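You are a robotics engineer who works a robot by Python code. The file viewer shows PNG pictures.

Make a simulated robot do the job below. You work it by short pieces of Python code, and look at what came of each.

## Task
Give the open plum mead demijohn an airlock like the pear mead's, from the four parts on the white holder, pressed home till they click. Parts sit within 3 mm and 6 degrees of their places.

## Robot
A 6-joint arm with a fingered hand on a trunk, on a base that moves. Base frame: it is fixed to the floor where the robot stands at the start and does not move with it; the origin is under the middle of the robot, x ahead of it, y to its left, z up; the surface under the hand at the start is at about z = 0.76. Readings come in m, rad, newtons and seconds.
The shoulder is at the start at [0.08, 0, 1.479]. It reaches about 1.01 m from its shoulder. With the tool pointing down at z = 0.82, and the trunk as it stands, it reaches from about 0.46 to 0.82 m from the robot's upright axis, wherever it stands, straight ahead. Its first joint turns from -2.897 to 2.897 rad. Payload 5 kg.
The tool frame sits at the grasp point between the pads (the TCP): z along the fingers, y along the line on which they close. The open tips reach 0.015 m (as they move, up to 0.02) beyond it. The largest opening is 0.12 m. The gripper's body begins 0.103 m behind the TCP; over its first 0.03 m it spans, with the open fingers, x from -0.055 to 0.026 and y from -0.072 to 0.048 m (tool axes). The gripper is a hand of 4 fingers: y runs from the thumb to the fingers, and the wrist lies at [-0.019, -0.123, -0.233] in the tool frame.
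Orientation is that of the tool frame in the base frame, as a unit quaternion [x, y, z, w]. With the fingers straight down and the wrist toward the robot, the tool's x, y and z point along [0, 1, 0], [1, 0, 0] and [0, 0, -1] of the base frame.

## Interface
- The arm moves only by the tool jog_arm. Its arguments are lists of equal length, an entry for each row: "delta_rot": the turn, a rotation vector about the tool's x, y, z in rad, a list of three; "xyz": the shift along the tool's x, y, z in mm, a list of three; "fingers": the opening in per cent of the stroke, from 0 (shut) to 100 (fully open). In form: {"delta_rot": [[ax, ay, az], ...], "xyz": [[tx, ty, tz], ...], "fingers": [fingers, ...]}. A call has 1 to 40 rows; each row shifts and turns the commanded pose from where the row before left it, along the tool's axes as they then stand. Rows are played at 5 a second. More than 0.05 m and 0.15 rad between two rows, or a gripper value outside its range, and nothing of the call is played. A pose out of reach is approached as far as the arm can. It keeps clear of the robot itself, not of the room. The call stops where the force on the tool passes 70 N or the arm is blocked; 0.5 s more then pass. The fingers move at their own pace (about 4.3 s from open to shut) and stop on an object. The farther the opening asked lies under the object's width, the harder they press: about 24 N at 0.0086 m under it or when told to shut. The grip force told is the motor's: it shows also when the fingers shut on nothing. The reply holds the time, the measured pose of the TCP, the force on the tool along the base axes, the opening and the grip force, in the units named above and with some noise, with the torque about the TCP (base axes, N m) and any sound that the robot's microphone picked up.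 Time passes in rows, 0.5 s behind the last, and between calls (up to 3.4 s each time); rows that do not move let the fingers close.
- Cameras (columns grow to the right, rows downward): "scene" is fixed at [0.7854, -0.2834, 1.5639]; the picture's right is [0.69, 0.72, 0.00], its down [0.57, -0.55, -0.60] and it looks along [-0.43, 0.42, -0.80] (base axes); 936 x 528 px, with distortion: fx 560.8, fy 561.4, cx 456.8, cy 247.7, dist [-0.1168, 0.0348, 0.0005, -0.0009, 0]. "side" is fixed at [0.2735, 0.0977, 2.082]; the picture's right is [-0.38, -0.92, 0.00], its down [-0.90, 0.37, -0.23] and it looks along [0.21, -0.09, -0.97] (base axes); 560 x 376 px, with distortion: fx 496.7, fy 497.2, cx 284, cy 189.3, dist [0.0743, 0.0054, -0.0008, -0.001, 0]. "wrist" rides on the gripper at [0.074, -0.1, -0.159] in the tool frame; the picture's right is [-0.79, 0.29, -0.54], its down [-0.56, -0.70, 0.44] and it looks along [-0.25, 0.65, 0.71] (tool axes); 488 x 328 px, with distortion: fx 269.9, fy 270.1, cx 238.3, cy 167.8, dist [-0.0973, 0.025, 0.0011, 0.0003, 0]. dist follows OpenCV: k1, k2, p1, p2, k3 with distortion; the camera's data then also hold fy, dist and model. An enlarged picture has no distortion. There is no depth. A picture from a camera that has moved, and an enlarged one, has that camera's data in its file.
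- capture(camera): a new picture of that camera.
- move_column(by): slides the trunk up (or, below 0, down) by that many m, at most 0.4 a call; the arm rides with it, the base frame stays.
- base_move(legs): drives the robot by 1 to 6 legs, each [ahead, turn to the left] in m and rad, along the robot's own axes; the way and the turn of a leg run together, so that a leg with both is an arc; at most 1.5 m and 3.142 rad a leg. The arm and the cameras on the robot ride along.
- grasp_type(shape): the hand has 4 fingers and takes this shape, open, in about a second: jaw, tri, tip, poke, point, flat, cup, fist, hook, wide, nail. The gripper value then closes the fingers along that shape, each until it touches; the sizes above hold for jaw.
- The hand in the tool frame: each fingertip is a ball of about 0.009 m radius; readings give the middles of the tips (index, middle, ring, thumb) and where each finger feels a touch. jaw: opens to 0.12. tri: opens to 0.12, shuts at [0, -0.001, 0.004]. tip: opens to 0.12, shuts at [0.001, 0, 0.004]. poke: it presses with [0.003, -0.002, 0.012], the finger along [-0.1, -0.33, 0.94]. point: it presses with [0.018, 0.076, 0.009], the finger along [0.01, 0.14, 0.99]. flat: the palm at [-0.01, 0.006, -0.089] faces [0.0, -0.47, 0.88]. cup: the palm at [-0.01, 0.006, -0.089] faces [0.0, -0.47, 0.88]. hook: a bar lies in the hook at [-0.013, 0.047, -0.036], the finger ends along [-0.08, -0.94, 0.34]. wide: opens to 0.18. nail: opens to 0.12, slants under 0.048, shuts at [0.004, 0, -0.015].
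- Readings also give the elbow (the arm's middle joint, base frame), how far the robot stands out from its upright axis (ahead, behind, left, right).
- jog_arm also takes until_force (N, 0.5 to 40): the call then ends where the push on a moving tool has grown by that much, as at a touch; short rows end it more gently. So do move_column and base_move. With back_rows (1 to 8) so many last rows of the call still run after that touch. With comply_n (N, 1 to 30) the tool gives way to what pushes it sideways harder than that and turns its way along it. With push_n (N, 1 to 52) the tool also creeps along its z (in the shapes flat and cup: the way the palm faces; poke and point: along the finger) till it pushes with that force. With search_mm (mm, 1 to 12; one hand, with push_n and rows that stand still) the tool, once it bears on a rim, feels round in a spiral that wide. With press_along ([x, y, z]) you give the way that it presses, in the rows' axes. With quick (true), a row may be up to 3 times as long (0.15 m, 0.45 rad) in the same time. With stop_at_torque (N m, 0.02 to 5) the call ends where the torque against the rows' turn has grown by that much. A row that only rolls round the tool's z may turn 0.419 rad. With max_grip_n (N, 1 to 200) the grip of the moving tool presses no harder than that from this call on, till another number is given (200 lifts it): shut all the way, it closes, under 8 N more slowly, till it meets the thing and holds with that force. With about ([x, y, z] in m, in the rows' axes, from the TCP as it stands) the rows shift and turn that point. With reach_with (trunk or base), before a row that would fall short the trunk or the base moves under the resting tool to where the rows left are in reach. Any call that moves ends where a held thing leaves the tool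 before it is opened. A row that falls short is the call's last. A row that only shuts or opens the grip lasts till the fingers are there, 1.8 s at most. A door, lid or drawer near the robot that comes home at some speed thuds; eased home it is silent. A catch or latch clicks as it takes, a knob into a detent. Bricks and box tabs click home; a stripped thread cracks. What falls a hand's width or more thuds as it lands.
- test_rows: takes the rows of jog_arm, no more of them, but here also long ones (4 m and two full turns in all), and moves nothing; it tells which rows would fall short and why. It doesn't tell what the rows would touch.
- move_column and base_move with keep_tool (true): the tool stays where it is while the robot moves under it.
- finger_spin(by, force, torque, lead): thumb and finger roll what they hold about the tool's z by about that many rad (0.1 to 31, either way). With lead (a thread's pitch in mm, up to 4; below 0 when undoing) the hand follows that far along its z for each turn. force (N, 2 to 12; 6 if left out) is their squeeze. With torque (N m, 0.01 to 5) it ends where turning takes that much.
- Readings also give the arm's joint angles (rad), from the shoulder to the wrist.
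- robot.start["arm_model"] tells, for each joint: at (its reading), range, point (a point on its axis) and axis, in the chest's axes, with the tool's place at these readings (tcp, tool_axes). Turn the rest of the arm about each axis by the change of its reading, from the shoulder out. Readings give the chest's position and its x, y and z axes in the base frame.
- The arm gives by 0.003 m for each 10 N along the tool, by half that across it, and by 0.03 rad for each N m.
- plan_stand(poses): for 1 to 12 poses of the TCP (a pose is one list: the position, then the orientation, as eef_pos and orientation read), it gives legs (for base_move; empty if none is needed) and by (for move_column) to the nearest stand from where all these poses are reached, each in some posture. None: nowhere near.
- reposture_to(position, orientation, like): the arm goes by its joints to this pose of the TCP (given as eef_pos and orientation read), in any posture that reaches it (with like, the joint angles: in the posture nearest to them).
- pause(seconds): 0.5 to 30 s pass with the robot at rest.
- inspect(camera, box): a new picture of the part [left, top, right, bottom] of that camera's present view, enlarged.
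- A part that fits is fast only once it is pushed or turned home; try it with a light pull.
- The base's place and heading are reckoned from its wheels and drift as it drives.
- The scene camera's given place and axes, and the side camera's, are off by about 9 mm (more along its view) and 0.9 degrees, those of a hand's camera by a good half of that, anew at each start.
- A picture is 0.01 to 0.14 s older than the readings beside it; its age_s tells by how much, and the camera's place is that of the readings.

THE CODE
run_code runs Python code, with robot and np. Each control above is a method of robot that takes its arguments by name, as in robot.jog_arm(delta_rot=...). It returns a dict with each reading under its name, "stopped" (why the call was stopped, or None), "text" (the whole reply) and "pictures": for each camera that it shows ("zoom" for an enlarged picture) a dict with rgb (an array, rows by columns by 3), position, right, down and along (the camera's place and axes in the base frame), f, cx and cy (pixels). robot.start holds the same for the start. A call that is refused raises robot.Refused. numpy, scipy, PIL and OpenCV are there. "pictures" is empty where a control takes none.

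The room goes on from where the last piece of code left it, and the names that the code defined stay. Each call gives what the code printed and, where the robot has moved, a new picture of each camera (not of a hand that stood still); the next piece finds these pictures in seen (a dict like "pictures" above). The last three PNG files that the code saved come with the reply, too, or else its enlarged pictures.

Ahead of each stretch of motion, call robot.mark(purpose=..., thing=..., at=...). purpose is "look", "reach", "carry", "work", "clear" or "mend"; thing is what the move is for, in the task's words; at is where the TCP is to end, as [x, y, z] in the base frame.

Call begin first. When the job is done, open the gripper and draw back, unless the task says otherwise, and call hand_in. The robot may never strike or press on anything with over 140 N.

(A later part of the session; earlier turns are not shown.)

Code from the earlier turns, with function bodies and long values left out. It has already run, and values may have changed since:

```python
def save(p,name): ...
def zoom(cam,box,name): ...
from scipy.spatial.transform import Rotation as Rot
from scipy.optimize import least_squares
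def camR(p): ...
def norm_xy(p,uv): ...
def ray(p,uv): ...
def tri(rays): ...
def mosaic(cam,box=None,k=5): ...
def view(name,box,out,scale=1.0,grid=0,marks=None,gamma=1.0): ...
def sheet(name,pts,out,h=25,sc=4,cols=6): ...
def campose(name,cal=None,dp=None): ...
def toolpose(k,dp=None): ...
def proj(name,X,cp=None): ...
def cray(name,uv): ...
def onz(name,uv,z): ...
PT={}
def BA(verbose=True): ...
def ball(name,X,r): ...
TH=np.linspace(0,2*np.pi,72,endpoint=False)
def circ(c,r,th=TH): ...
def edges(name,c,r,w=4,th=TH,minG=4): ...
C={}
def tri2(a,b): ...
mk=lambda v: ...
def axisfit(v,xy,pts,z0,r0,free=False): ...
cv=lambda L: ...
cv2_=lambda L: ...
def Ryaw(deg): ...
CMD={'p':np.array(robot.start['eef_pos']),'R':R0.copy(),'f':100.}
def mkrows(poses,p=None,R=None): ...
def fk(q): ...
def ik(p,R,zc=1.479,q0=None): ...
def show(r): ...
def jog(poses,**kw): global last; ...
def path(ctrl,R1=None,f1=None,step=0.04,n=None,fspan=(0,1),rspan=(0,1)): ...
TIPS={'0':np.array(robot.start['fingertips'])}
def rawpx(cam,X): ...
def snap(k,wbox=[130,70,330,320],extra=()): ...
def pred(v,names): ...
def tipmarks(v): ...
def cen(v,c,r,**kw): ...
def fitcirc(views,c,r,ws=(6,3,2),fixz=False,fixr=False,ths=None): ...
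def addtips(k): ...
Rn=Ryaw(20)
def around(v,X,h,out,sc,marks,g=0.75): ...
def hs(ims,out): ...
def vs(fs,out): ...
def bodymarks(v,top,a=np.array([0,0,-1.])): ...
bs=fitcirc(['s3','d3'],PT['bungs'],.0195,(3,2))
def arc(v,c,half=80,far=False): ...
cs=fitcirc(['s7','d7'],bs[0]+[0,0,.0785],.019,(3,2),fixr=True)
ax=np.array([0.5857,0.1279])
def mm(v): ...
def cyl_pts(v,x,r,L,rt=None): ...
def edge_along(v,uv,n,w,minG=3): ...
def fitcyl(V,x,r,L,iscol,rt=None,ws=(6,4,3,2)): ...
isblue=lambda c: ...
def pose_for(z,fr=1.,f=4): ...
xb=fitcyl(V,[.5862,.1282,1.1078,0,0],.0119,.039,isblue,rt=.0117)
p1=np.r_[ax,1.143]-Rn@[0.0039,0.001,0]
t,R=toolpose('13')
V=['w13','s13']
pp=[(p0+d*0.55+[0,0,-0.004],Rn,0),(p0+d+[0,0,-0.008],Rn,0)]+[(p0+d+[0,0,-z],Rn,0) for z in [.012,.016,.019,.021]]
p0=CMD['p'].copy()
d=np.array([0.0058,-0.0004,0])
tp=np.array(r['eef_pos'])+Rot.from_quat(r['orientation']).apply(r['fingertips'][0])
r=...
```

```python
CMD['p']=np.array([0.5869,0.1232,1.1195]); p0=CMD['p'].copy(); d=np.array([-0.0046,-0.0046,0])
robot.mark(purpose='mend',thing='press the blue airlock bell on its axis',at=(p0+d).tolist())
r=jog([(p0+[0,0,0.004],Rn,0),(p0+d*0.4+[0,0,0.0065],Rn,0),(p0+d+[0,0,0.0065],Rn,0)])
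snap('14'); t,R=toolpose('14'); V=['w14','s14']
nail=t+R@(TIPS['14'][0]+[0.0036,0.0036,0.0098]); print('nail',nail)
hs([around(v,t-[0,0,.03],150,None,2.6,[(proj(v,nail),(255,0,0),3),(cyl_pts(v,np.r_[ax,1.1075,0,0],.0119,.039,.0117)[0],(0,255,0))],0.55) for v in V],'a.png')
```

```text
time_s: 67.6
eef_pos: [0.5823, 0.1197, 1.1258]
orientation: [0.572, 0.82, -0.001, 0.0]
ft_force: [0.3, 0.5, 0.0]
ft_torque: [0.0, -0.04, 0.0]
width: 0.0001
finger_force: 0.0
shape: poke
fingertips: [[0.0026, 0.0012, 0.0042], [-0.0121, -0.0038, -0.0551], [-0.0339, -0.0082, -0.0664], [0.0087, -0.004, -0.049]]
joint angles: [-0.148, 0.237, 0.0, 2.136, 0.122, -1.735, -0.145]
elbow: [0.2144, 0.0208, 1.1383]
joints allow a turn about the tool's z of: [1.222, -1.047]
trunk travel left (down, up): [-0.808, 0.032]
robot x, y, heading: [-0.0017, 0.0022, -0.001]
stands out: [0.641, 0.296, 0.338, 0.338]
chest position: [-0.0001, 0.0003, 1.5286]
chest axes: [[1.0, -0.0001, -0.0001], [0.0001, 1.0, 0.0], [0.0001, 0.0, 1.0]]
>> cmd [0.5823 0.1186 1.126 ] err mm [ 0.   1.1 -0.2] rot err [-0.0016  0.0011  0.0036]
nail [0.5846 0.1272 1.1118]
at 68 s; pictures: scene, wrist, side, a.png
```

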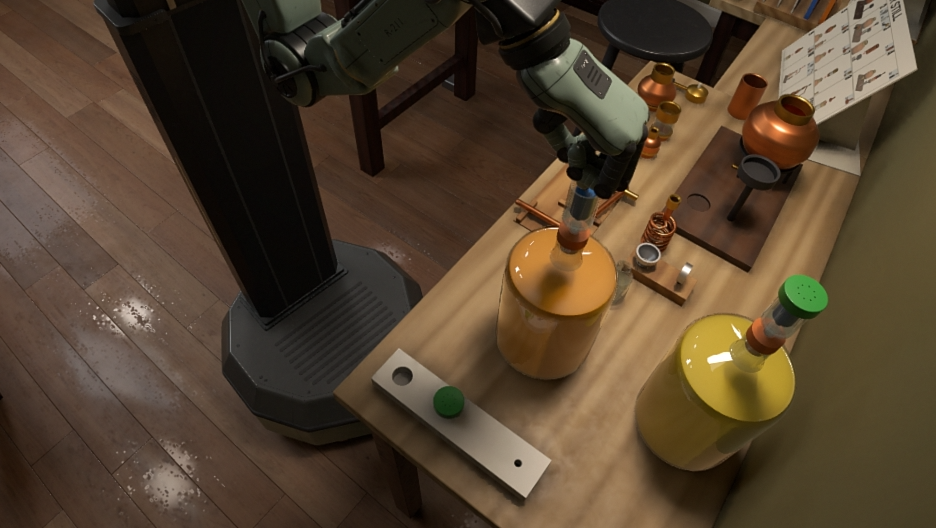

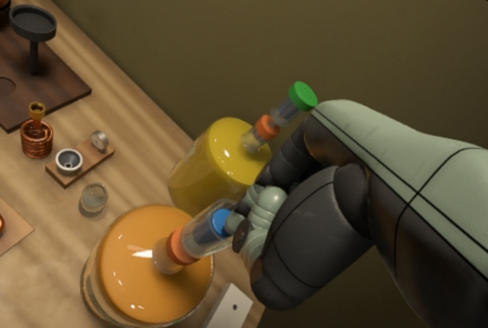

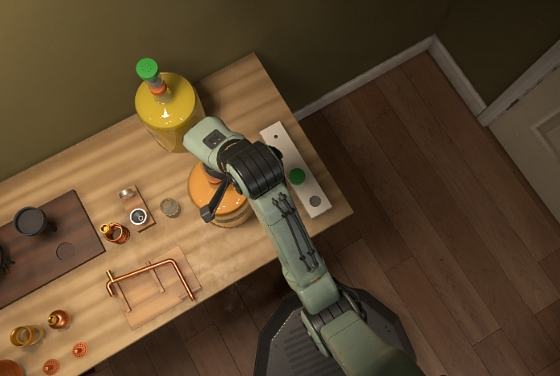

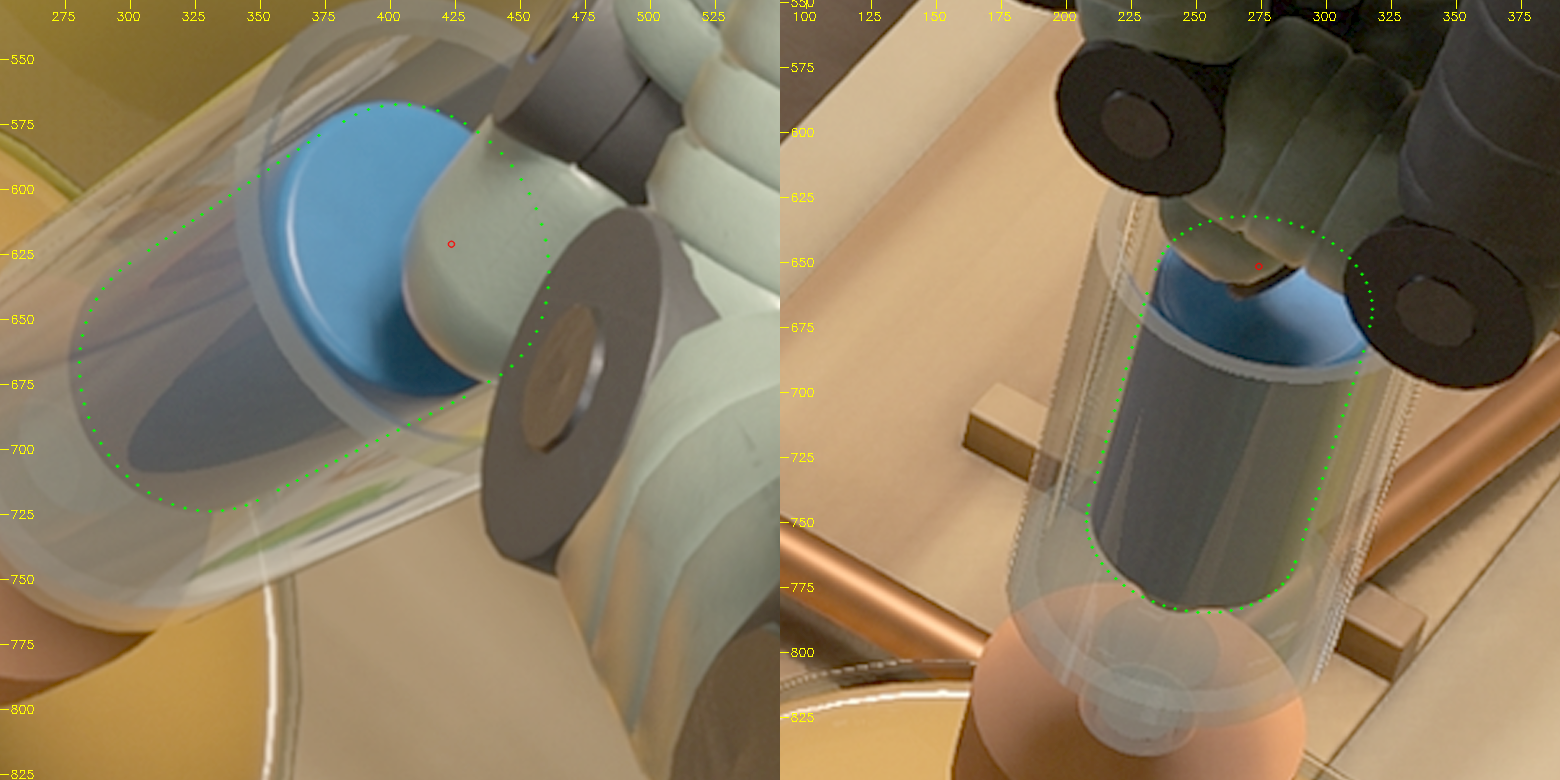

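```python
p0=CMD['p'].copy(); d=np.array([0.0004,0.0004,0])
robot.mark(purpose='work',thing='press the blue airlock bell home on the tube',at=(t+d+[0,0,-0.004]).tolist())
r=jog([(p0+d+[0,0,-z],Rn,0) for z in [.0025,.005,.0075,.0095,.0115,.013,.014,.014,.014]],until_force=26)
Rr=Rot.from_quat(r['orientation']); print('touch',r.get('touch'), [np.array(r['eef_pos'])+Rr.apply(q) for q in r.get('touch',[]) if isinstance(q,(list,np.ndarray))])
zoom('scene',[545,160,625,245],'b');zoom('wrist',[160,170,280,290],'a')
```

```text
time_s: 69.7
eef_pos: [0.5823, 0.119, 1.1207]
orientation: [0.572, 0.82, 0.005, 0.004]
ft_force: [1.7, 0.9, 16.4]
mean force: [0.86, 0.94, 15.07]
ft_torque: [0.15, -0.08, 0.0]
width: 0.0001
finger_force: 0.2
shape: poke
fingertips: [[0.0039, 0.0005, 0.0035], [-0.0121, -0.0038, -0.0551], [-0.0339, -0.0082, -0.0664], [0.0087, -0.004, -0.049]]
touch: [[0.0068, 0.0037, 0.0134], -, -, -]
joint angles: [-0.147, 0.225, 0.0, 2.126, 0.127, -1.703, -0.148]
elbow: [0.205, 0.0204, 1.1413]
joints allow a turn about the tool's z of: [1.222, -1.047]
trunk travel left (down, up): [-0.808, 0.032]
robot x, y, heading: [-0.0017, 0.0022, -0.001]
stands out: [0.641, 0.296, 0.338, 0.338]
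chest position: [-0.0017, -0.0016, 1.5277]
chest axes: [[1.0, 0.0, 0.0012], [0.0, 1.0, 0.0002], [-0.0012, -0.0002, 1.0]]
>> cmd [0.5827 0.119  1.112 ] err mm [-0.4 -0.   8.7] rot err [ 0.0036 -0.0123  0.0036]
touch [[0.0068, 0.0037, 0.0134], None, None, None] [array([0.5836, 0.1267, 1.1073])]
b (526, 936, 3) {'position': array([ 0.7854, -0.2834,  1.5639]), 'right': array([0.6946, 0.7194, 0.    ]), 'down': array([ 0.5738, -0.554 , -0.6033]), 'along': array([-0.434 ,  0.419 , -0.7975]), 'f': 3423.9, 'cx': -323.0, 'cy': 542.3, 'age_s': 0.068}
a (327, 488, 3) {'position': array([0.4612, 0.1526, 1.2792]), 'right': array([ 0.537 , -0.6431,  0.5461]), 'down': array([-0.4572, -0.7657, -0.4523]), 'along': array([ 0.709 , -0.0067, -0.7051]), 'f': 717.6, 'cx': 294.2, 'cy': -5.9, 'age_s': 0.042}
at 70 s; pictures: scene, wrist, side, b.png, a.png
```

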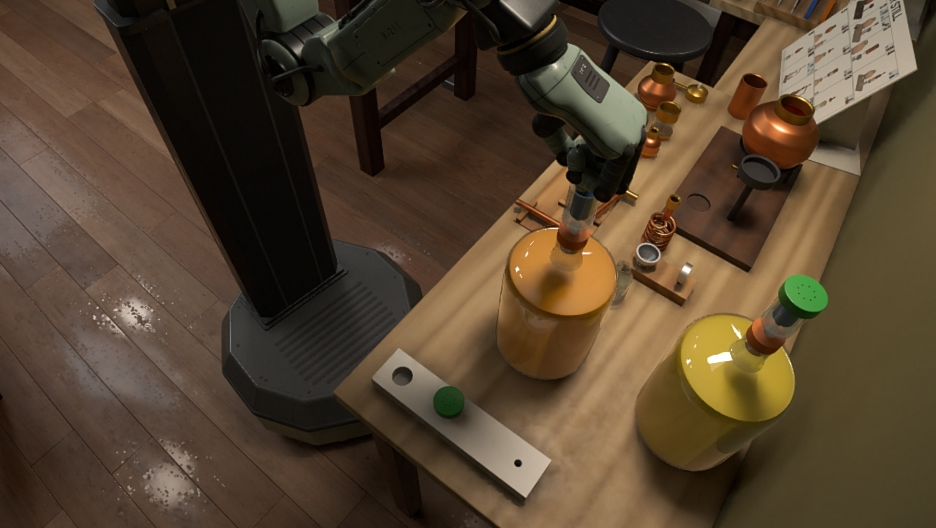

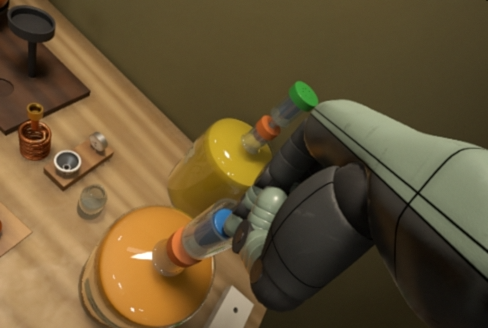

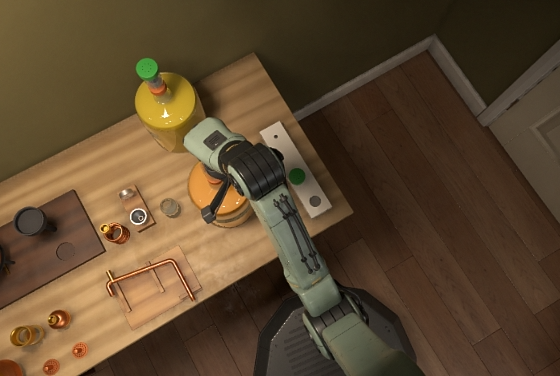

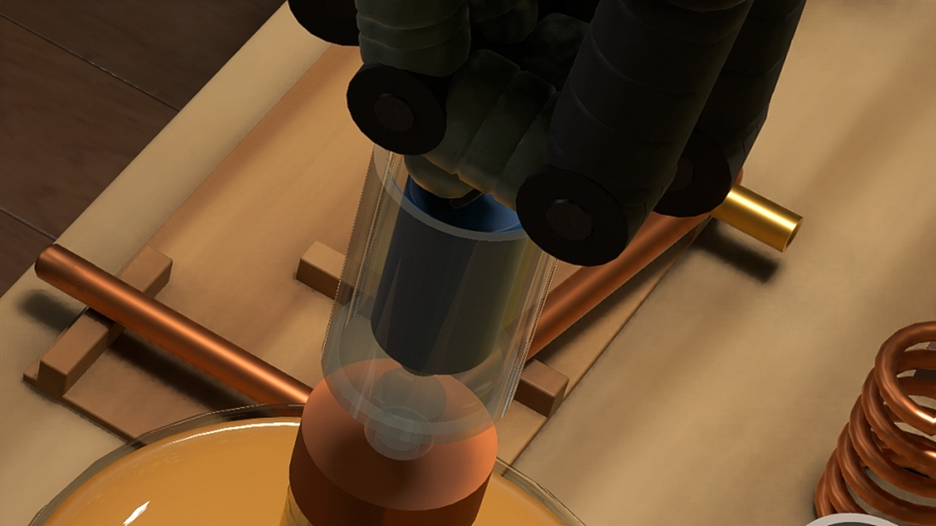

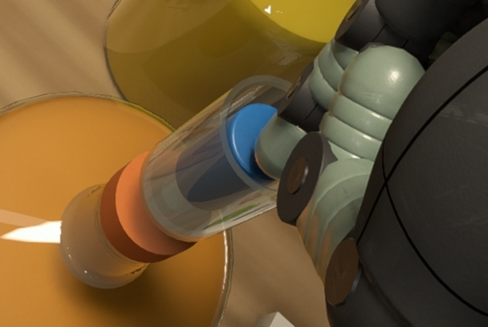

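```python
snap('15'); t,R=toolpose('15'); V=['w15','s15']
def fitcyl2(V,x,r,L,rt=None,ws=(5,4,3,2)):
    x=np.array(x,float); bl=lambda c:(c[2]+5)/(c[0]+5)
    for w in ws:
        D={}
        for v in V:
            uv,uv2=cyl_pts(v,x,r,L,rt); tt=uv2-uv; n=np.stack([tt[:,1],-tt[:,0]],1); n/=np.linalg.norm(n,axis=1)[:,None]
            n*=np.sign(np.sum((uv-uv.mean(0))*n,1))[:,None]
            e=edge_along(v,uv,n,w,1.5); ok=np.array([k is not None and bl(k[1])>bl(k[2])+0.03 and bl(k[1])>0.68 for k in e]); s=np.array([k[0] if k else 0 for k in e])
            D[v]=(uv+s[:,None]*n,n,ok)
        f=lambda y:np.concatenate([np.sum((cyl_pts(v,y,r,L,rt)[0]-D[v][0])*D[v][1],1)[D[v][2]] for v in V])/0.5
        s=least_squares(f,x,x_scale=[.001]*3+[.03]*2,loss='cauchy'); x=s.x
    return x,np.median(np.abs(s.fun))*0.5,len(s.fun)
xb=fitcyl2(V,[.585,.1275,1.1075,0,0],.0119,.039,.0117,ws=(8,5,4,3,2)); print(xb, 'axis',ax)
print('rim',fitcirc(V,cs[0],.019,(3,2),fixr=True))
hs([around(v,t-[0,0,.03],150,None,2.6,[(cyl_pts(v,xb[0],.0119,.039,.0117)[0],(0,255,0)),(proj(v,circ(cs[0],cs[1],TH[::2])),(0,255,255))],0.55) for v in V],'a.png')
pc=fitcirc(['s0','d0'],PT['pear'],.0221,(3,2)); print(pc)
hs([around(v,pc[0]-[0,0,.04],h,None,390/h,[(cyl_pts(v,np.r_[pc[0][:2],1.1075,0,0],.0119,.039,.0117)[0],(0,255,0))],0.6) for v,h in [('s0',170),('d0',110)]],'b.png')
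```

```text
(array([ 0.5855,  0.1282,  1.109 , -0.0179,  0.0144]), np.float64(0.36495651194370987), 92) axis [0.5857 0.1279]
rim (array([0.5858, 0.1277, 1.1148]), 0.019, 0.073, 71)
(array([0.8302, 0.1755, 1.1185]), 0.02215, 0.106, 141)
at 70 s; pictures: a.png, b.png
```

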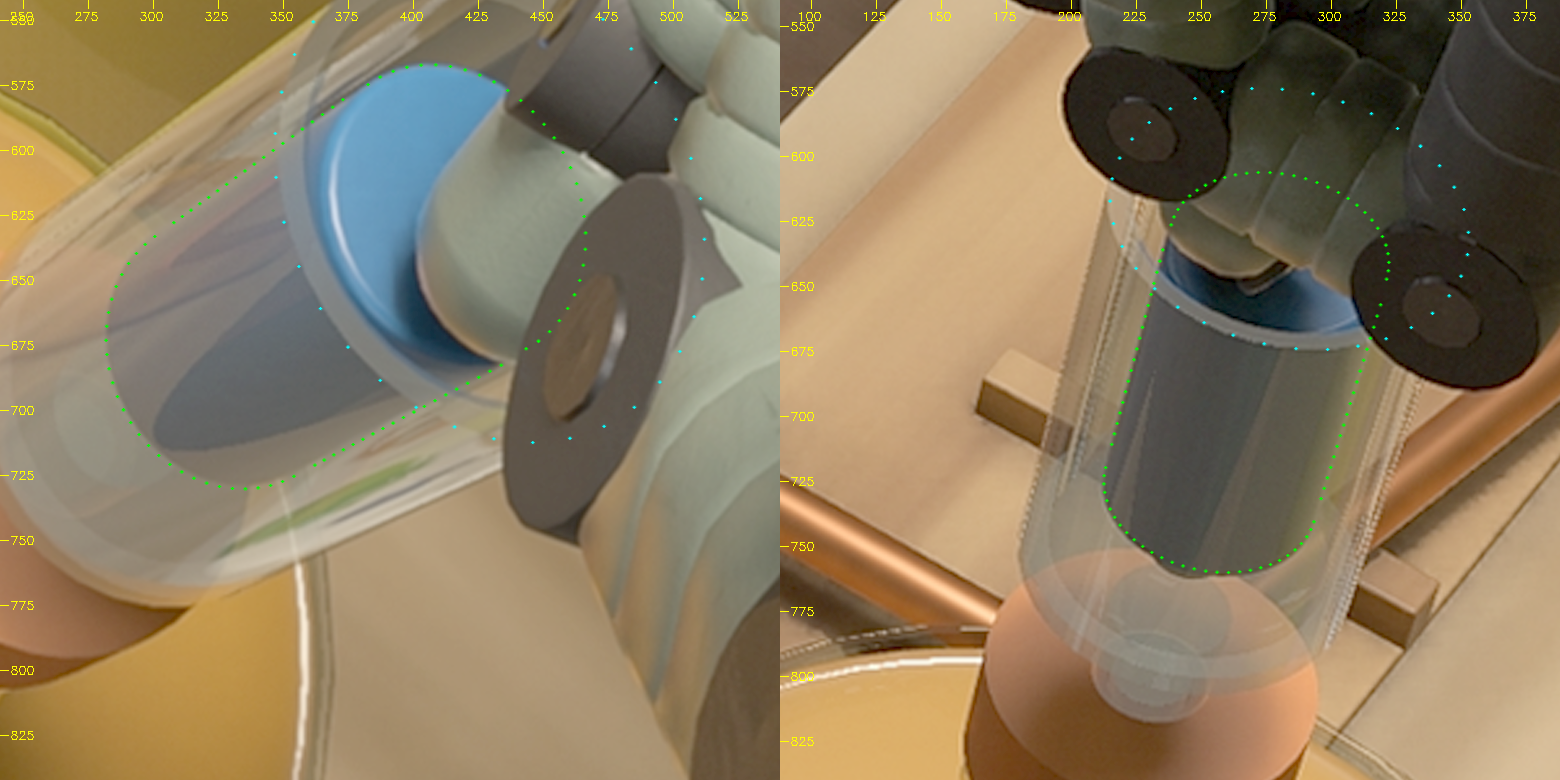

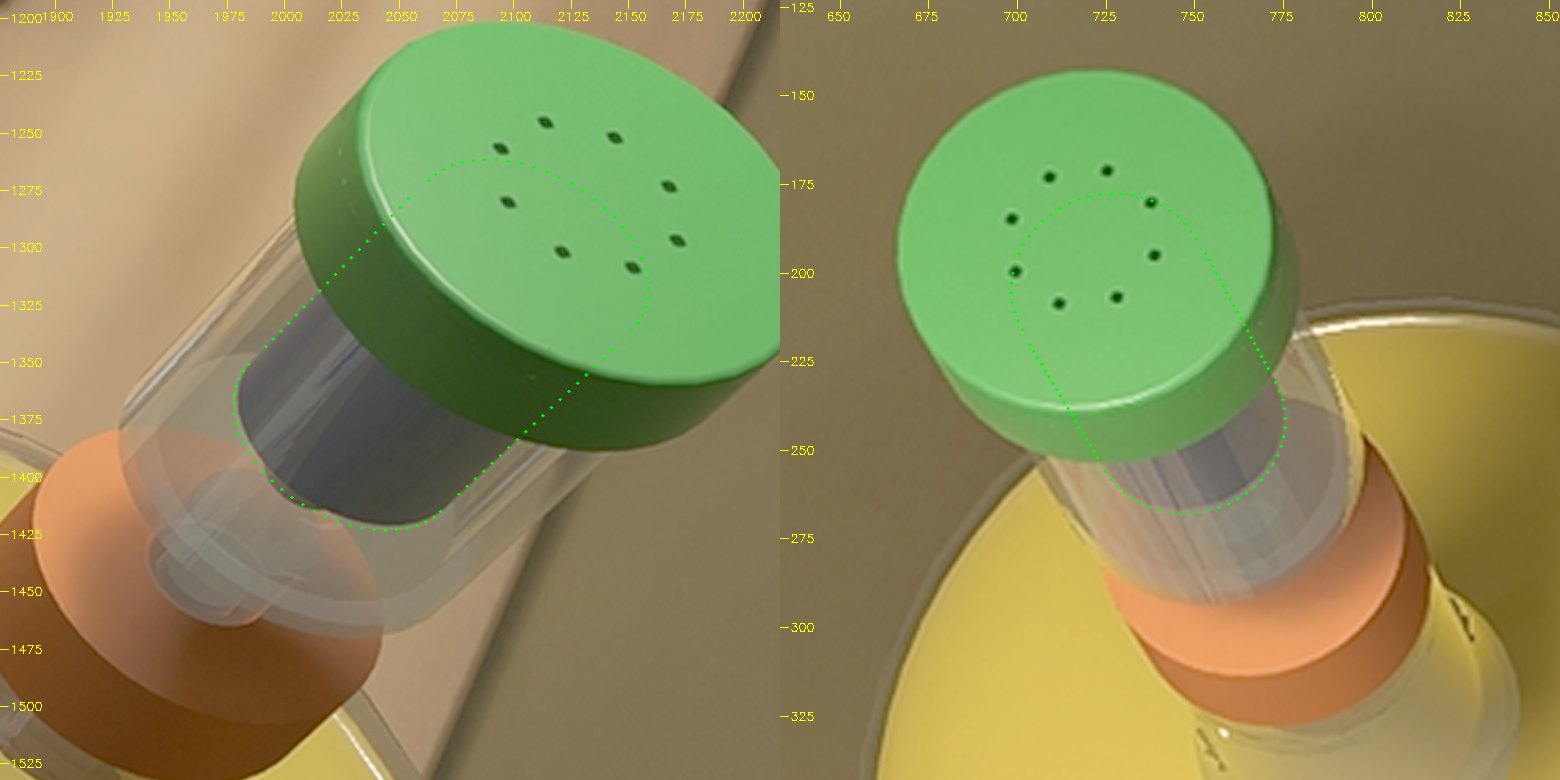

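```python
p0=CMD['p'].copy()
r=jog([(p0+[z*0.1,z*0.1,-z],Rn,0) for z in [.0015,.003,.004,.004,.004]],until_force=14)
zoom('scene',[545,160,625,245],'b')
```

```text
time_s: 71.0
eef_pos: [0.5841, 0.1198, 1.1201]
orientation: [0.572, 0.82, 0.007, 0.005]
ft_force: [0.7, -0.8, 23.9]
mean force: [0.29, -0.92, 23.21]
ft_torque: [0.21, -0.02, 0.01]
width: 0.0001
finger_force: 0.0
shape: poke
fingertips: [[0.0034, -0.0009, 0.0025], [-0.0121, -0.0038, -0.0551], [-0.0339, -0.0082, -0.0664], [0.0088, -0.0044, -0.0478]]
touch: [[0.0072, 0.004, 0.0127], -, -, -]
joint angles: [-0.147, 0.222, 0.0, 2.124, 0.127, -1.693, -0.147]
elbow: [0.2043, 0.0218, 1.1391]
joints allow a turn about the tool's z of: [1.222, -1.047]
trunk travel left (down, up): [-0.808, 0.032]
robot x, y, heading: [-0.0017, 0.0022, -0.001]
stands out: [0.64, 0.296, 0.338, 0.338]
chest position: [-0.0032, -0.0013, 1.5268]
chest axes: [[1.0, -0.0001, 0.0019], [0.0001, 1.0, 0.0006], [-0.0019, -0.0006, 1.0]]
>> cmd [0.5831 0.1194 1.108 ] err mm [ 1.   0.4 12.1] rot err [ 0.0057 -0.0162  0.0036]
b (526, 936, 3) {'position': array([ 0.7854, -0.2834,  1.5639]), 'right': array([0.6946, 0.7194, 0.    ]), 'down': array([ 0.5738, -0.554 , -0.6033]), 'along': array([-0.434 ,  0.419 , -0.7975]), 'f': 3423.9, 'cx': -323.0, 'cy': 542.3, 'age_s': 0.104}
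at 71 s; pictures: scene, wrist, side, b.png
```

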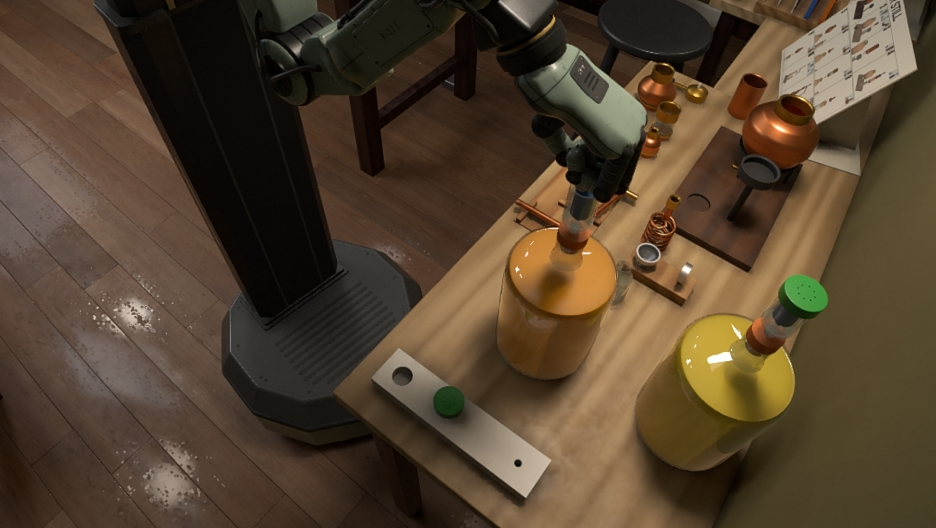

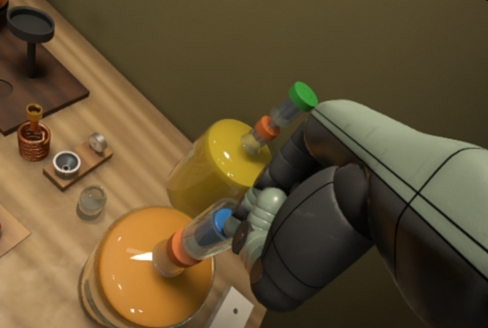

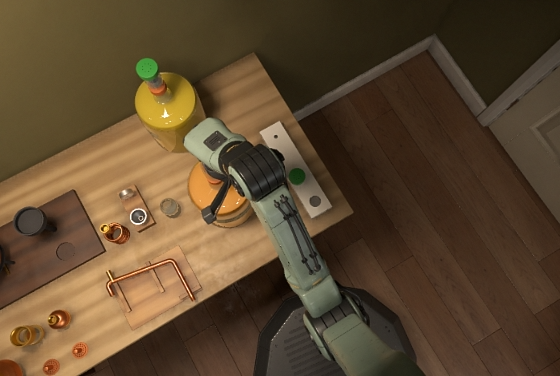

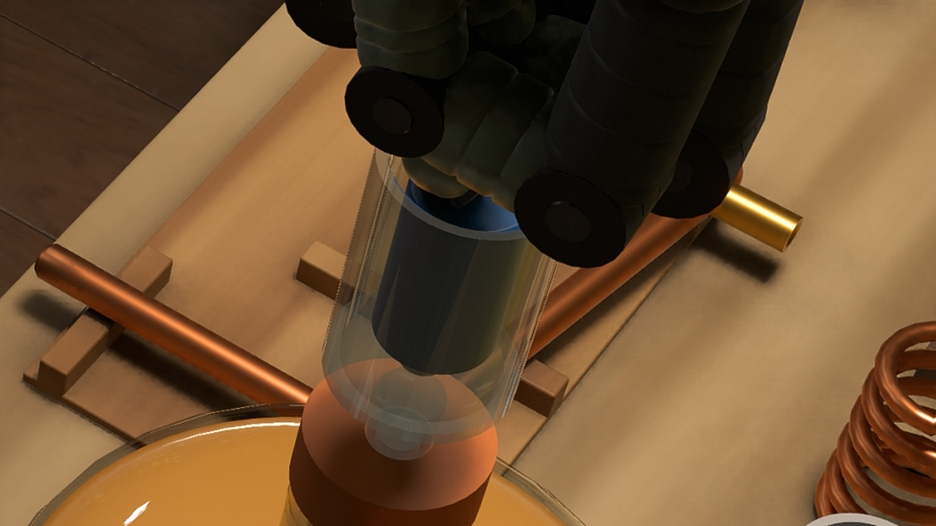

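```python
p0=CMD['p'].copy()
robot.mark(purpose='clear',thing='blue airlock bell on the tube',at=[p0[0],p0[1],1.16])
r=jog([(np.r_[p0[:2],z],Rn,0) for z in [1.112,1.117,1.122,1.129,1.140,1.152,1.160]])
r=robot.grasp_type(shape='tri'); CMD['f']=100.
g=np.array([0.5692,-0.0674,0.8000])-Rn@[-0.0003,0.001,0]
robot.mark(purpose='reach',thing='green airlock lid on the white holder',at=g.tolist())
pre=g+[0,0,0.03]; p0=CMD['p'].copy()
pp=path([[0.578,0.02,1.16],[pre[0],pre[1],1.08],[pre[0],pre[1],0.96],[pre[0],pre[1],0.89],pre],Rn,52,step=0.042,fspan=(0,0.6))
print(np.array([p[0] for p in pp]))
r=jog(pp,max_grip_n=200)
snap('16',extra=[C['neck'][0]+[0,0,0.11]]); t,R=toolpose('16')
ld=fitcirc(['w16'],C['lid'][0],.0221,(8,4,2),fixz=True,fixr=True); print(ld,C['lid'][0],R.T@(ld[0]-t))
xb=fitcyl2(['s16','d16'],[.5857,.1279,1.1085,0,0],.0119,.039,.0117); print('bell',xb,'axis',ax)
print('bell top',fitcirc(['s16','d16'],np.r_[ax,1.1093],.0116,(4,3,2)),'rim',fitcirc(['s16','d16'],cs[0],.019,(3,2),fixr=True))
hs([around('w16',t-[0,0,.02],220,None,1.4,mk('w16'))]+[around(v,cs[0]-[0,0,.035],h,None,308/h,[(cyl_pts(v,xb[0],.0119,.039,.0117)[0],(0,255,0))],0.6) for v,h in [('s16',150),('d16',80)]],'a.png')
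```

```text
time_s: 72.8
eef_pos: [0.5817, 0.1185, 1.1598]
orientation: [0.572, 0.82, 0.0, 0.001]
ft_force: [0.2, 0.4, -0.5]
ft_torque: [0.01, 0.0, -0.01]
width: 0.0001
finger_force: 0.1
shape: poke
fingertips: [[0.004, -0.0001, 0.0036], [-0.0121, -0.0038, -0.0551], [-0.0339, -0.0082, -0.0664], [0.0079, -0.0037, -0.0489]]
joint angles: [-0.147, 0.298, 0.0, 2.175, 0.126, -1.834, -0.134]
elbow: [0.2345, 0.0234, 1.1504]
joints allow a turn about the tool's z of: [1.047, -0.873]
trunk travel left (down, up): [-0.808, 0.032]
robot x, y, heading: [-0.0017, 0.0022, -0.001]
stands out: [0.641, 0.296, 0.338, 0.338]
chest position: [-0.0, -0.0001, 1.5286]
chest axes: [[1.0, 0.0, 0.0001], [0.0, 1.0, 0.0], [-0.0001, 0.0, 1.0]]
>> cmd [0.5831 0.1194 1.16  ] err mm [-1.4 -0.9 -0.2] rot err [-0.0011 -0.0016  0.0036]
[[ 0.5828  0.1144  1.16  ]
 [ 0.5821  0.1002  1.1595]
 [ 0.5808  0.0783  1.1574]
 [ 0.579   0.0503  1.152 ]
 [ 0.5767  0.0186  1.1406]
 [ 0.574  -0.0131  1.1203]
 [ 0.5713 -0.0396  1.0901]
 [ 0.5693 -0.0574  1.0526]
 [ 0.5684 -0.0657  1.0119]
 [ 0.5682 -0.0674  0.9715]
 [ 0.5682 -0.0675  0.9337]
 [ 0.5682 -0.0675  0.8999]
 [ 0.5682 -0.0675  0.8713]
 [ 0.5682 -0.0675  0.8492]
 [ 0.5682 -0.0675  0.835 ]
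 [ 0.5682 -0.0675  0.83  ]]
time_s: 77.3
eef_pos: [0.5688, -0.0686, 0.8299]
orientation: [0.572, 0.82, -0.001, 0.0]
ft_force: [-0.2, -1.1, 0.3]
ft_torque: [0.0, 0.01, 0.0]
width: 0.0616
finger_force: 0.0
shape: tri
fingertips: [[0.0113, 0.0395, 0.0052], [-0.0115, 0.0401, 0.0047], [-0.0327, -0.0072, -0.0659], [0.0005, -0.0404, 0.004]]
joint angles: [0.325, 0.063, 0.0, 1.438, 0.457, -1.019, -0.826]
elbow: [0.1404, -0.0193, 1.1229]
joints allow a turn about the tool's z of: [2.967, -1.745]
trunk travel left (down, up): [-0.808, 0.032]
robot x, y, heading: [-0.0017, 0.0022, -0.001]
stands out: [0.652, 0.296, 0.338, 0.338]
chest position: [0.0002, -0.0002, 1.5287]
chest axes: [[1.0, 0.0, -0.0001], [0.0, 1.0, 0.0001], [0.0001, -0.0001, 1.0]]
>> cmd [ 0.5682 -0.0675  0.83  ] err mm [ 0.6423 -1.1399 -0.1   ] rot err [-0.0016  0.0011  0.0036]
(array([ 0.5681, -0.0674,  0.7989]), 0.0221, 0.085, 62) [ 0.5696 -0.0672  0.7989] [ 0.0014 -0.0002  0.031 ]
bell (array([ 0.5861,  0.1281,  1.1081,  0.0044, -0.0035]), np.float64(0.23683254485134222), 108) axis [0.5857 0.1279]
bell top (array([0.5861, 0.128 , 1.1086]), 0.01154, 0.102, 143) rim (array([0.5857, 0.1279, 1.1146]), 0.019, 0.081, 129)
at 77 s; pictures: scene, wrist, side, a.png
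```

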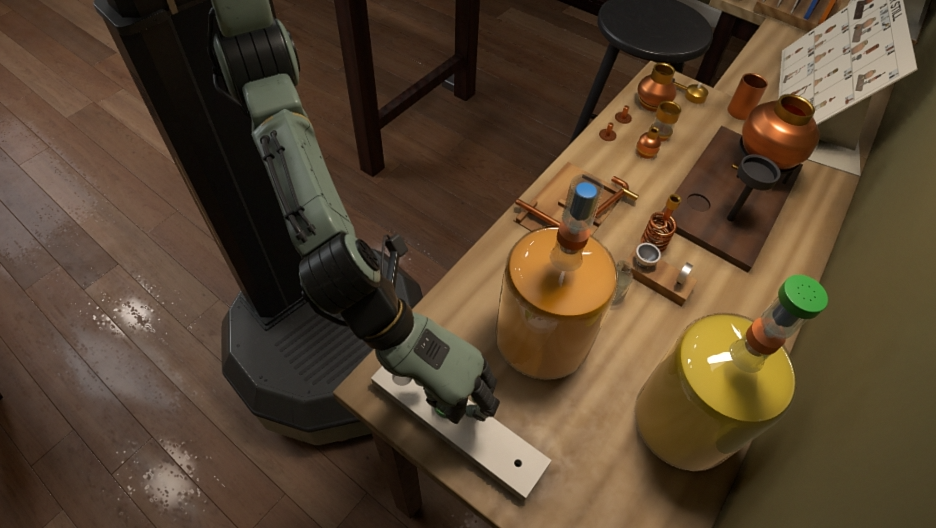

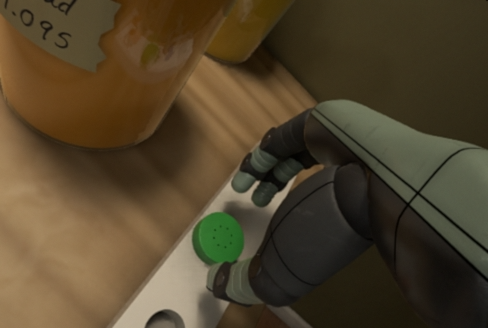

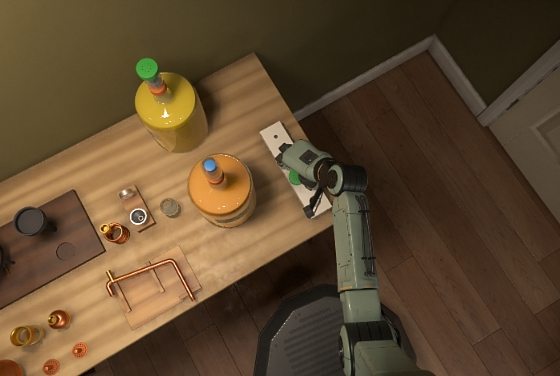

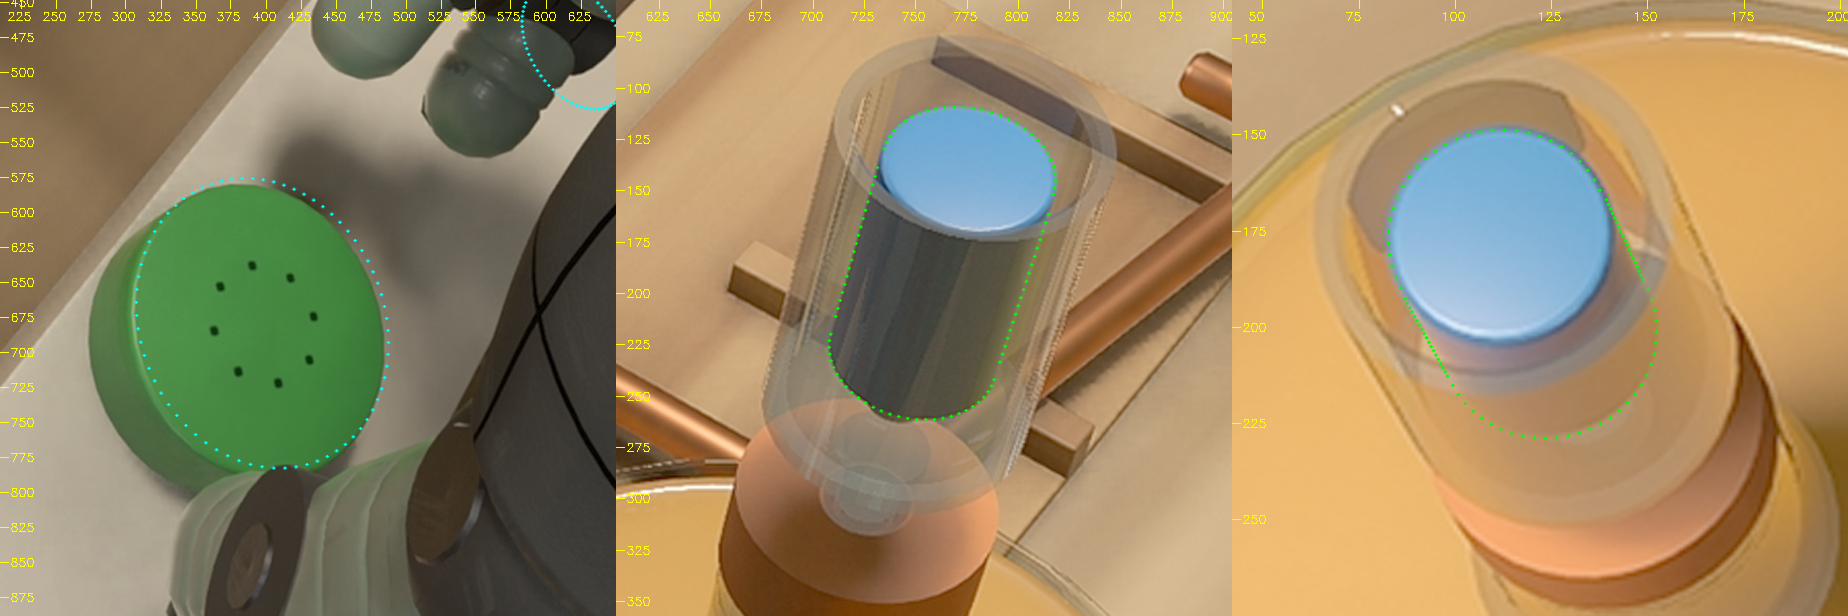

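```python
p0=CMD['p'].copy(); d=np.array([-0.0003,0.0005,0])
r=jog([(p0+d+[0,0,-z],Rn,f) for z,f in [(.005,50),(.010,48),(.015,47),(.020,47),(.0245,47),(.028,47),(.030,47)]],until_force=2.5)
print(Rn.T@(np.array([0.5688,-0.0673,0.799])-np.array(r['eef_pos'])))
if not r['stopped'] and r['eef_pos'][2]<0.8008:
    r=jog([(CMD['p'],Rn,20)])
zoom('wrist',[170,150,320,280],'a')
```

```text
time_s: 79.1
eef_pos: [0.5672, -0.0677, 0.8011]
orientation: [0.572, 0.82, 0.0, 0.0]
ft_force: [0.7, 0.5, 0.6]
ft_torque: [0.01, -0.03, -0.05]
width: 0.0562
finger_force: 0.0
shape: tri
fingertips: [[0.011, 0.037, 0.0049], [-0.0114, 0.0372, 0.0053], [-0.0327, -0.0072, -0.0659], [0.0004, -0.0372, 0.0035]]
joint angles: [0.325, 0.075, 0.0, 1.339, 0.483, -0.941, -0.873]
elbow: [0.1461, -0.021, 1.1258]
joints allow a turn about the tool's z of: [2.618, -1.396]
trunk travel left (down, up): [-0.808, 0.032]
robot x, y, heading: [-0.0017, 0.0022, -0.001]
stands out: [0.649, 0.296, 0.338, 0.338]
chest position: [0.0002, -0.0002, 1.5287]
chest axes: [[1.0, 0.0, -0.0001], [0.0, 1.0, 0.0], [0.0001, 0.0, 1.0]]
>> cmd [ 0.5679 -0.067   0.8   ] err mm [-0.6577 -0.7399  1.1   ] rot err [0.     0.     0.0036]
[-0.0002  0.0016  0.0021]
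a (327, 488, 3) {'position': array([ 0.4455, -0.0333,  0.9596]), 'right': array([ 0.5434, -0.6401,  0.5431]), 'down': array([-0.4639, -0.7682, -0.4412]), 'along': array([ 0.6997, -0.0123, -0.7144]), 'f': 665.8, 'cx': 226.8, 'cy': 44.4, 'age_s': 0.031}
at 79 s; pictures: scene, wrist, side, a.png
```

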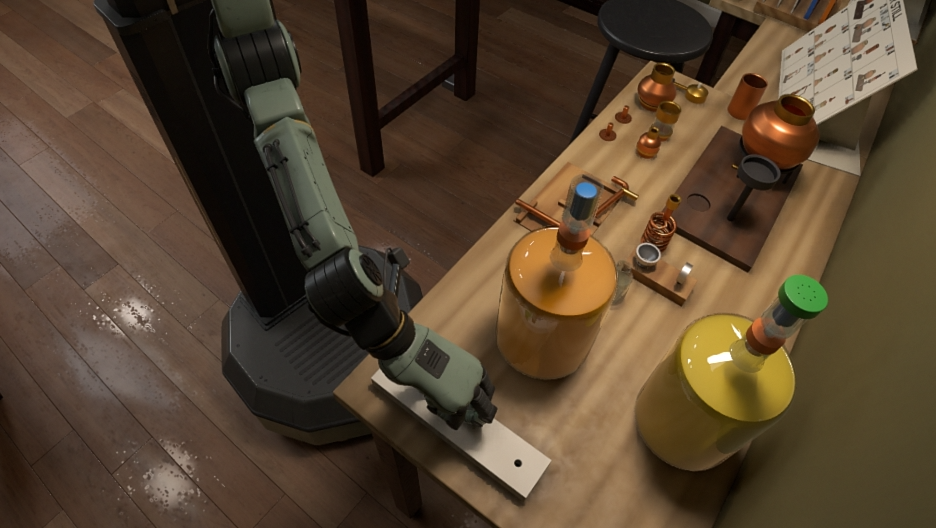

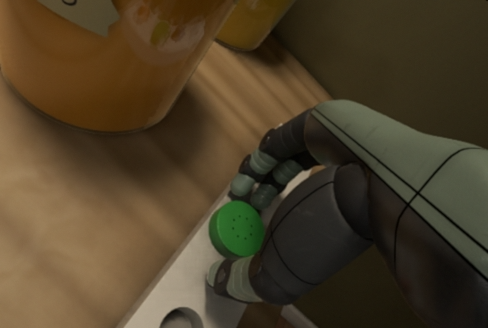

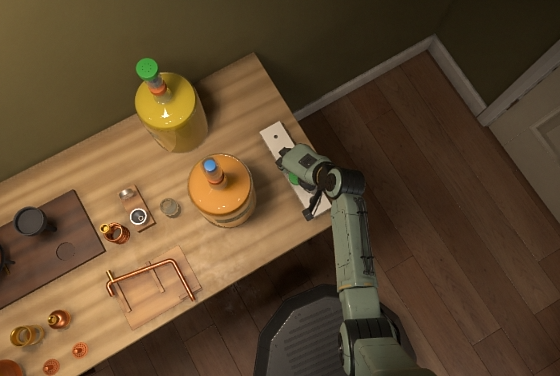

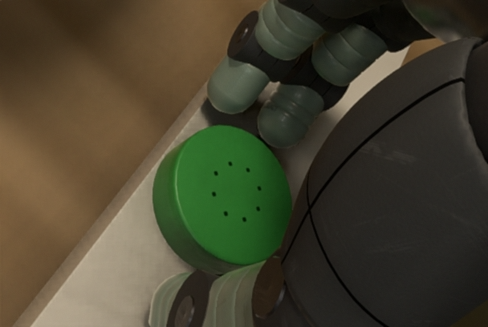

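```python
p0=CMD['p'].copy()+[0,0,-0.0019]
r=jog([(p0,Rn,44),(p0,Rn,24)])
zoom('wrist',[170,150,320,280],'a')
```

```text
time_s: 80.7
eef_pos: [0.5668, -0.0673, 0.798]
orientation: [0.572, 0.82, -0.001, -0.001]
ft_force: [-1.3, -0.1, 1.9]
ft_torque: [-0.02, 0.12, 0.02]
width: 0.0365
finger_force: 22.9
shape: tri
fingertips: [[0.0107, 0.026, 0.0041], [-0.011, 0.0264, 0.0041], [-0.0328, -0.0083, -0.0712], [0.0005, -0.0283, 0.003]]
touch: [[0.0089, 0.021, 0.0044], [-0.0094, 0.0217, 0.0048], -, [0.0008, -0.0218, 0.0039]]
joint angles: [0.325, 0.079, 0.0, 1.33, 0.483, -0.937, -0.874]
elbow: [0.1478, -0.0237, 1.125]
joints allow a turn about the tool's z of: [2.618, -1.396]
trunk travel left (down, up): [-0.808, 0.032]
robot x, y, heading: [-0.0017, 0.0022, -0.001]
stands out: [0.643, 0.296, 0.338, 0.338]
chest position: [-0.0002, -0.0001, 1.5287]
chest axes: [[1.0, 0.0, 0.0002], [0.0, 1.0, 0.0], [-0.0002, 0.0, 1.0]]
>> cmd [ 0.5679 -0.067   0.7981] err mm [-1.0577 -0.3399 -0.1   ] rot err [-0.0005  0.0028  0.0036]
a (327, 488, 3) {'position': array([ 0.4455, -0.0311,  0.9583]), 'right': array([ 0.5444, -0.6384,  0.5441]), 'down': array([-0.4632, -0.7696, -0.4396]), 'along': array([ 0.6993, -0.0127, -0.7147]), 'f': 665.8, 'cx': 226.8, 'cy': 44.4, 'age_s': 0.047}
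at 81 s; pictures: scene, wrist, side, a.png
```

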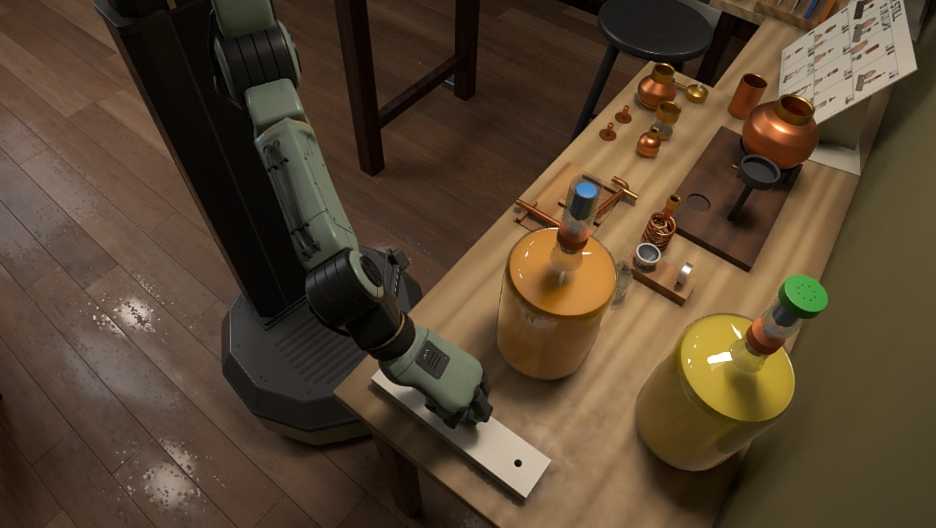

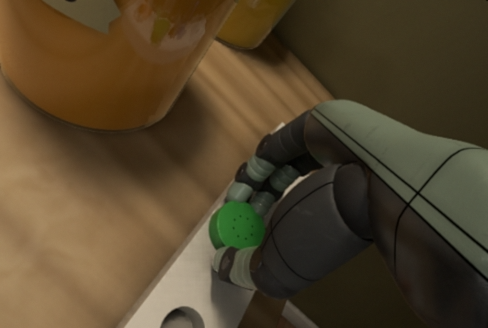

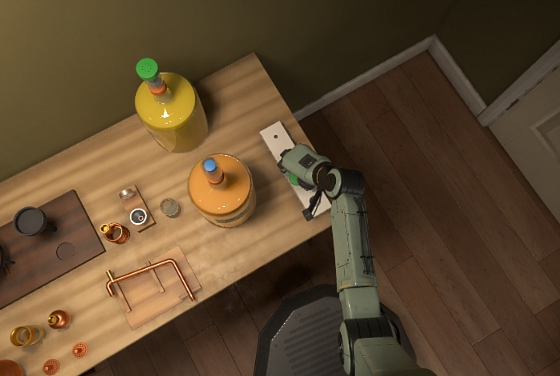

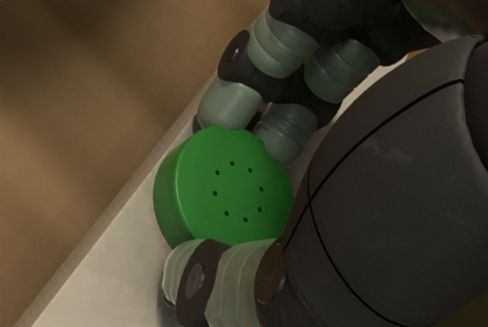

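```python
hov=np.r_[ax,1.140]-Rn@[-0.0004,0.001,0]
robot.mark(purpose='carry',thing='green airlock lid to the top of the clear body',at=hov.tolist())
p0=CMD['p'].copy()
pp=path([p0+[0,0,0.07],p0+[0,0,0.15],p0+[0,0,0.27],[0.573,-0.01,1.165],[hov[0]-0.001,hov[1]-0.008,1.172],hov],Rn,step=0.036)
print(np.array([p[0] for p in pp]))
r=jog(pp)
snap('17'); t,R=toolpose('17'); V=['w17','s17']
isgreen=lambda c:c[1]>c[0]*1.25 and c[1]>c[2]*1.4
print('pear ref',fitcyl(['s0','d0','w2'],[*pc[0],0,0],.0224,.0138,isgreen,rt=.0222))
print('holder ref',fitcyl(['s0','d0','w1'],[*C['lid'][0],0,0],.0224,.0138,isgreen,rt=.0222))
xl=fitcyl(V,np.r_[t+R@[-0.0004,0.001,-0.0005],0,0],.0224,.0138,isgreen,rt=.0222,ws=(10,6,4,3,2)); print('lid',xl)
print('rim',fitcirc(V,cs[0],.019,(3,2),fixr=True),'bung',fitcirc(V,bs[0],.0195,(3,2),fixr=True,ths={v:arc(v,bs[0],100) for v in V}))
hs([around(v,t-[0,0,.02],170,None,2.3,[(cyl_pts(v,xl[0],.0224,.0138,.0222)[0],(255,255,255)),(proj(v,circ(cs[0],cs[1],TH[::2])),(0,255,255))]) for v in V],'a.png')
```

```text
[[ 0.5679 -0.067   0.8012]
 [ 0.5679 -0.067   0.81  ]
 [ 0.5679 -0.067   0.824 ]
 [ 0.5679 -0.067   0.8425]
 [ 0.5679 -0.067   0.8651]
 [ 0.5679 -0.067   0.8912]
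 [ 0.5679 -0.067   0.9201]
 [ 0.5679 -0.067   0.9513]
 [ 0.5679 -0.0667  0.9842]
 [ 0.568  -0.065   1.0183]
 [ 0.5685 -0.0602  1.0526]
 [ 0.5694 -0.0504  1.0858]
 [ 0.5708 -0.0336  1.1153]
 [ 0.5729 -0.01    1.1379]
 [ 0.5752  0.0175  1.1524]
 [ 0.5775  0.0451  1.1605]
 [ 0.5796  0.0708  1.1639]
 [ 0.5815  0.0933  1.1631]
 [ 0.583   0.1111  1.1583]
 [ 0.5841  0.1224  1.1504]
 [ 0.5845  0.127   1.1429]
 [ 0.5846  0.1279  1.14  ]]
time_s: 85.6
eef_pos: [0.5834, 0.1274, 1.1392]
orientation: [0.572, 0.82, -0.001, -0.001]
ft_force: [0.4, -0.1, 0.2]
ft_torque: [0.0, 0.02, 0.0]
width: 0.0353
finger_force: 18.7
shape: tri
fingertips: [[0.0125, 0.0254, 0.0055], [-0.0121, 0.0264, 0.0052], [-0.0327, -0.0049, -0.0778], [0.0013, -0.0295, 0.0032]]
touch: [[0.0091, 0.0199, 0.0047], [-0.0091, 0.0206, 0.0038], -, [0.0012, -0.0203, 0.0029]]
joint angles: [-0.169, 0.265, 0.0, 2.145, 0.11, -1.772, -0.127]
elbow: [0.2222, 0.0238, 1.1445]
joints allow a turn about the tool's z of: [1.047, -0.873]
trunk travel left (down, up): [-0.808, 0.032]
robot x, y, heading: [-0.0017, 0.0022, -0.001]
stands out: [0.659, 0.296, 0.338, 0.338]
chest position: [0.0002, -0.0001, 1.5287]
chest axes: [[1.0, 0.0, -0.0001], [0.0, 1.0, 0.0], [0.0001, 0.0, 1.0]]
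>> cmd [0.5846 0.1279 1.14  ] err mm [-1.2235 -0.5339 -0.8   ] rot err [-0.0005  0.0028  0.0036]
pear ref (array([ 0.8301,  0.1755,  1.1184, -0.0041,  0.0018]), np.float64(0.24681958836439705), 203)
holder ref (array([ 0.5698, -0.0672,  0.7986,  0.015 , -0.0017]), np.float64(0.2522969435027369), 157)
lid (array([ 0.5842,  0.1277,  1.1393, -0.0026,  0.0022]), np.float64(0.2525080745069648), 59)
rim (array([0.5856, 0.1281, 1.1144]), 0.019, 0.078, 57) bung (array([0.5856, 0.1284, 1.0359]), 0.0195, 0.161, 77)
at 86 s; pictures: scene, wrist, side, a.png
```

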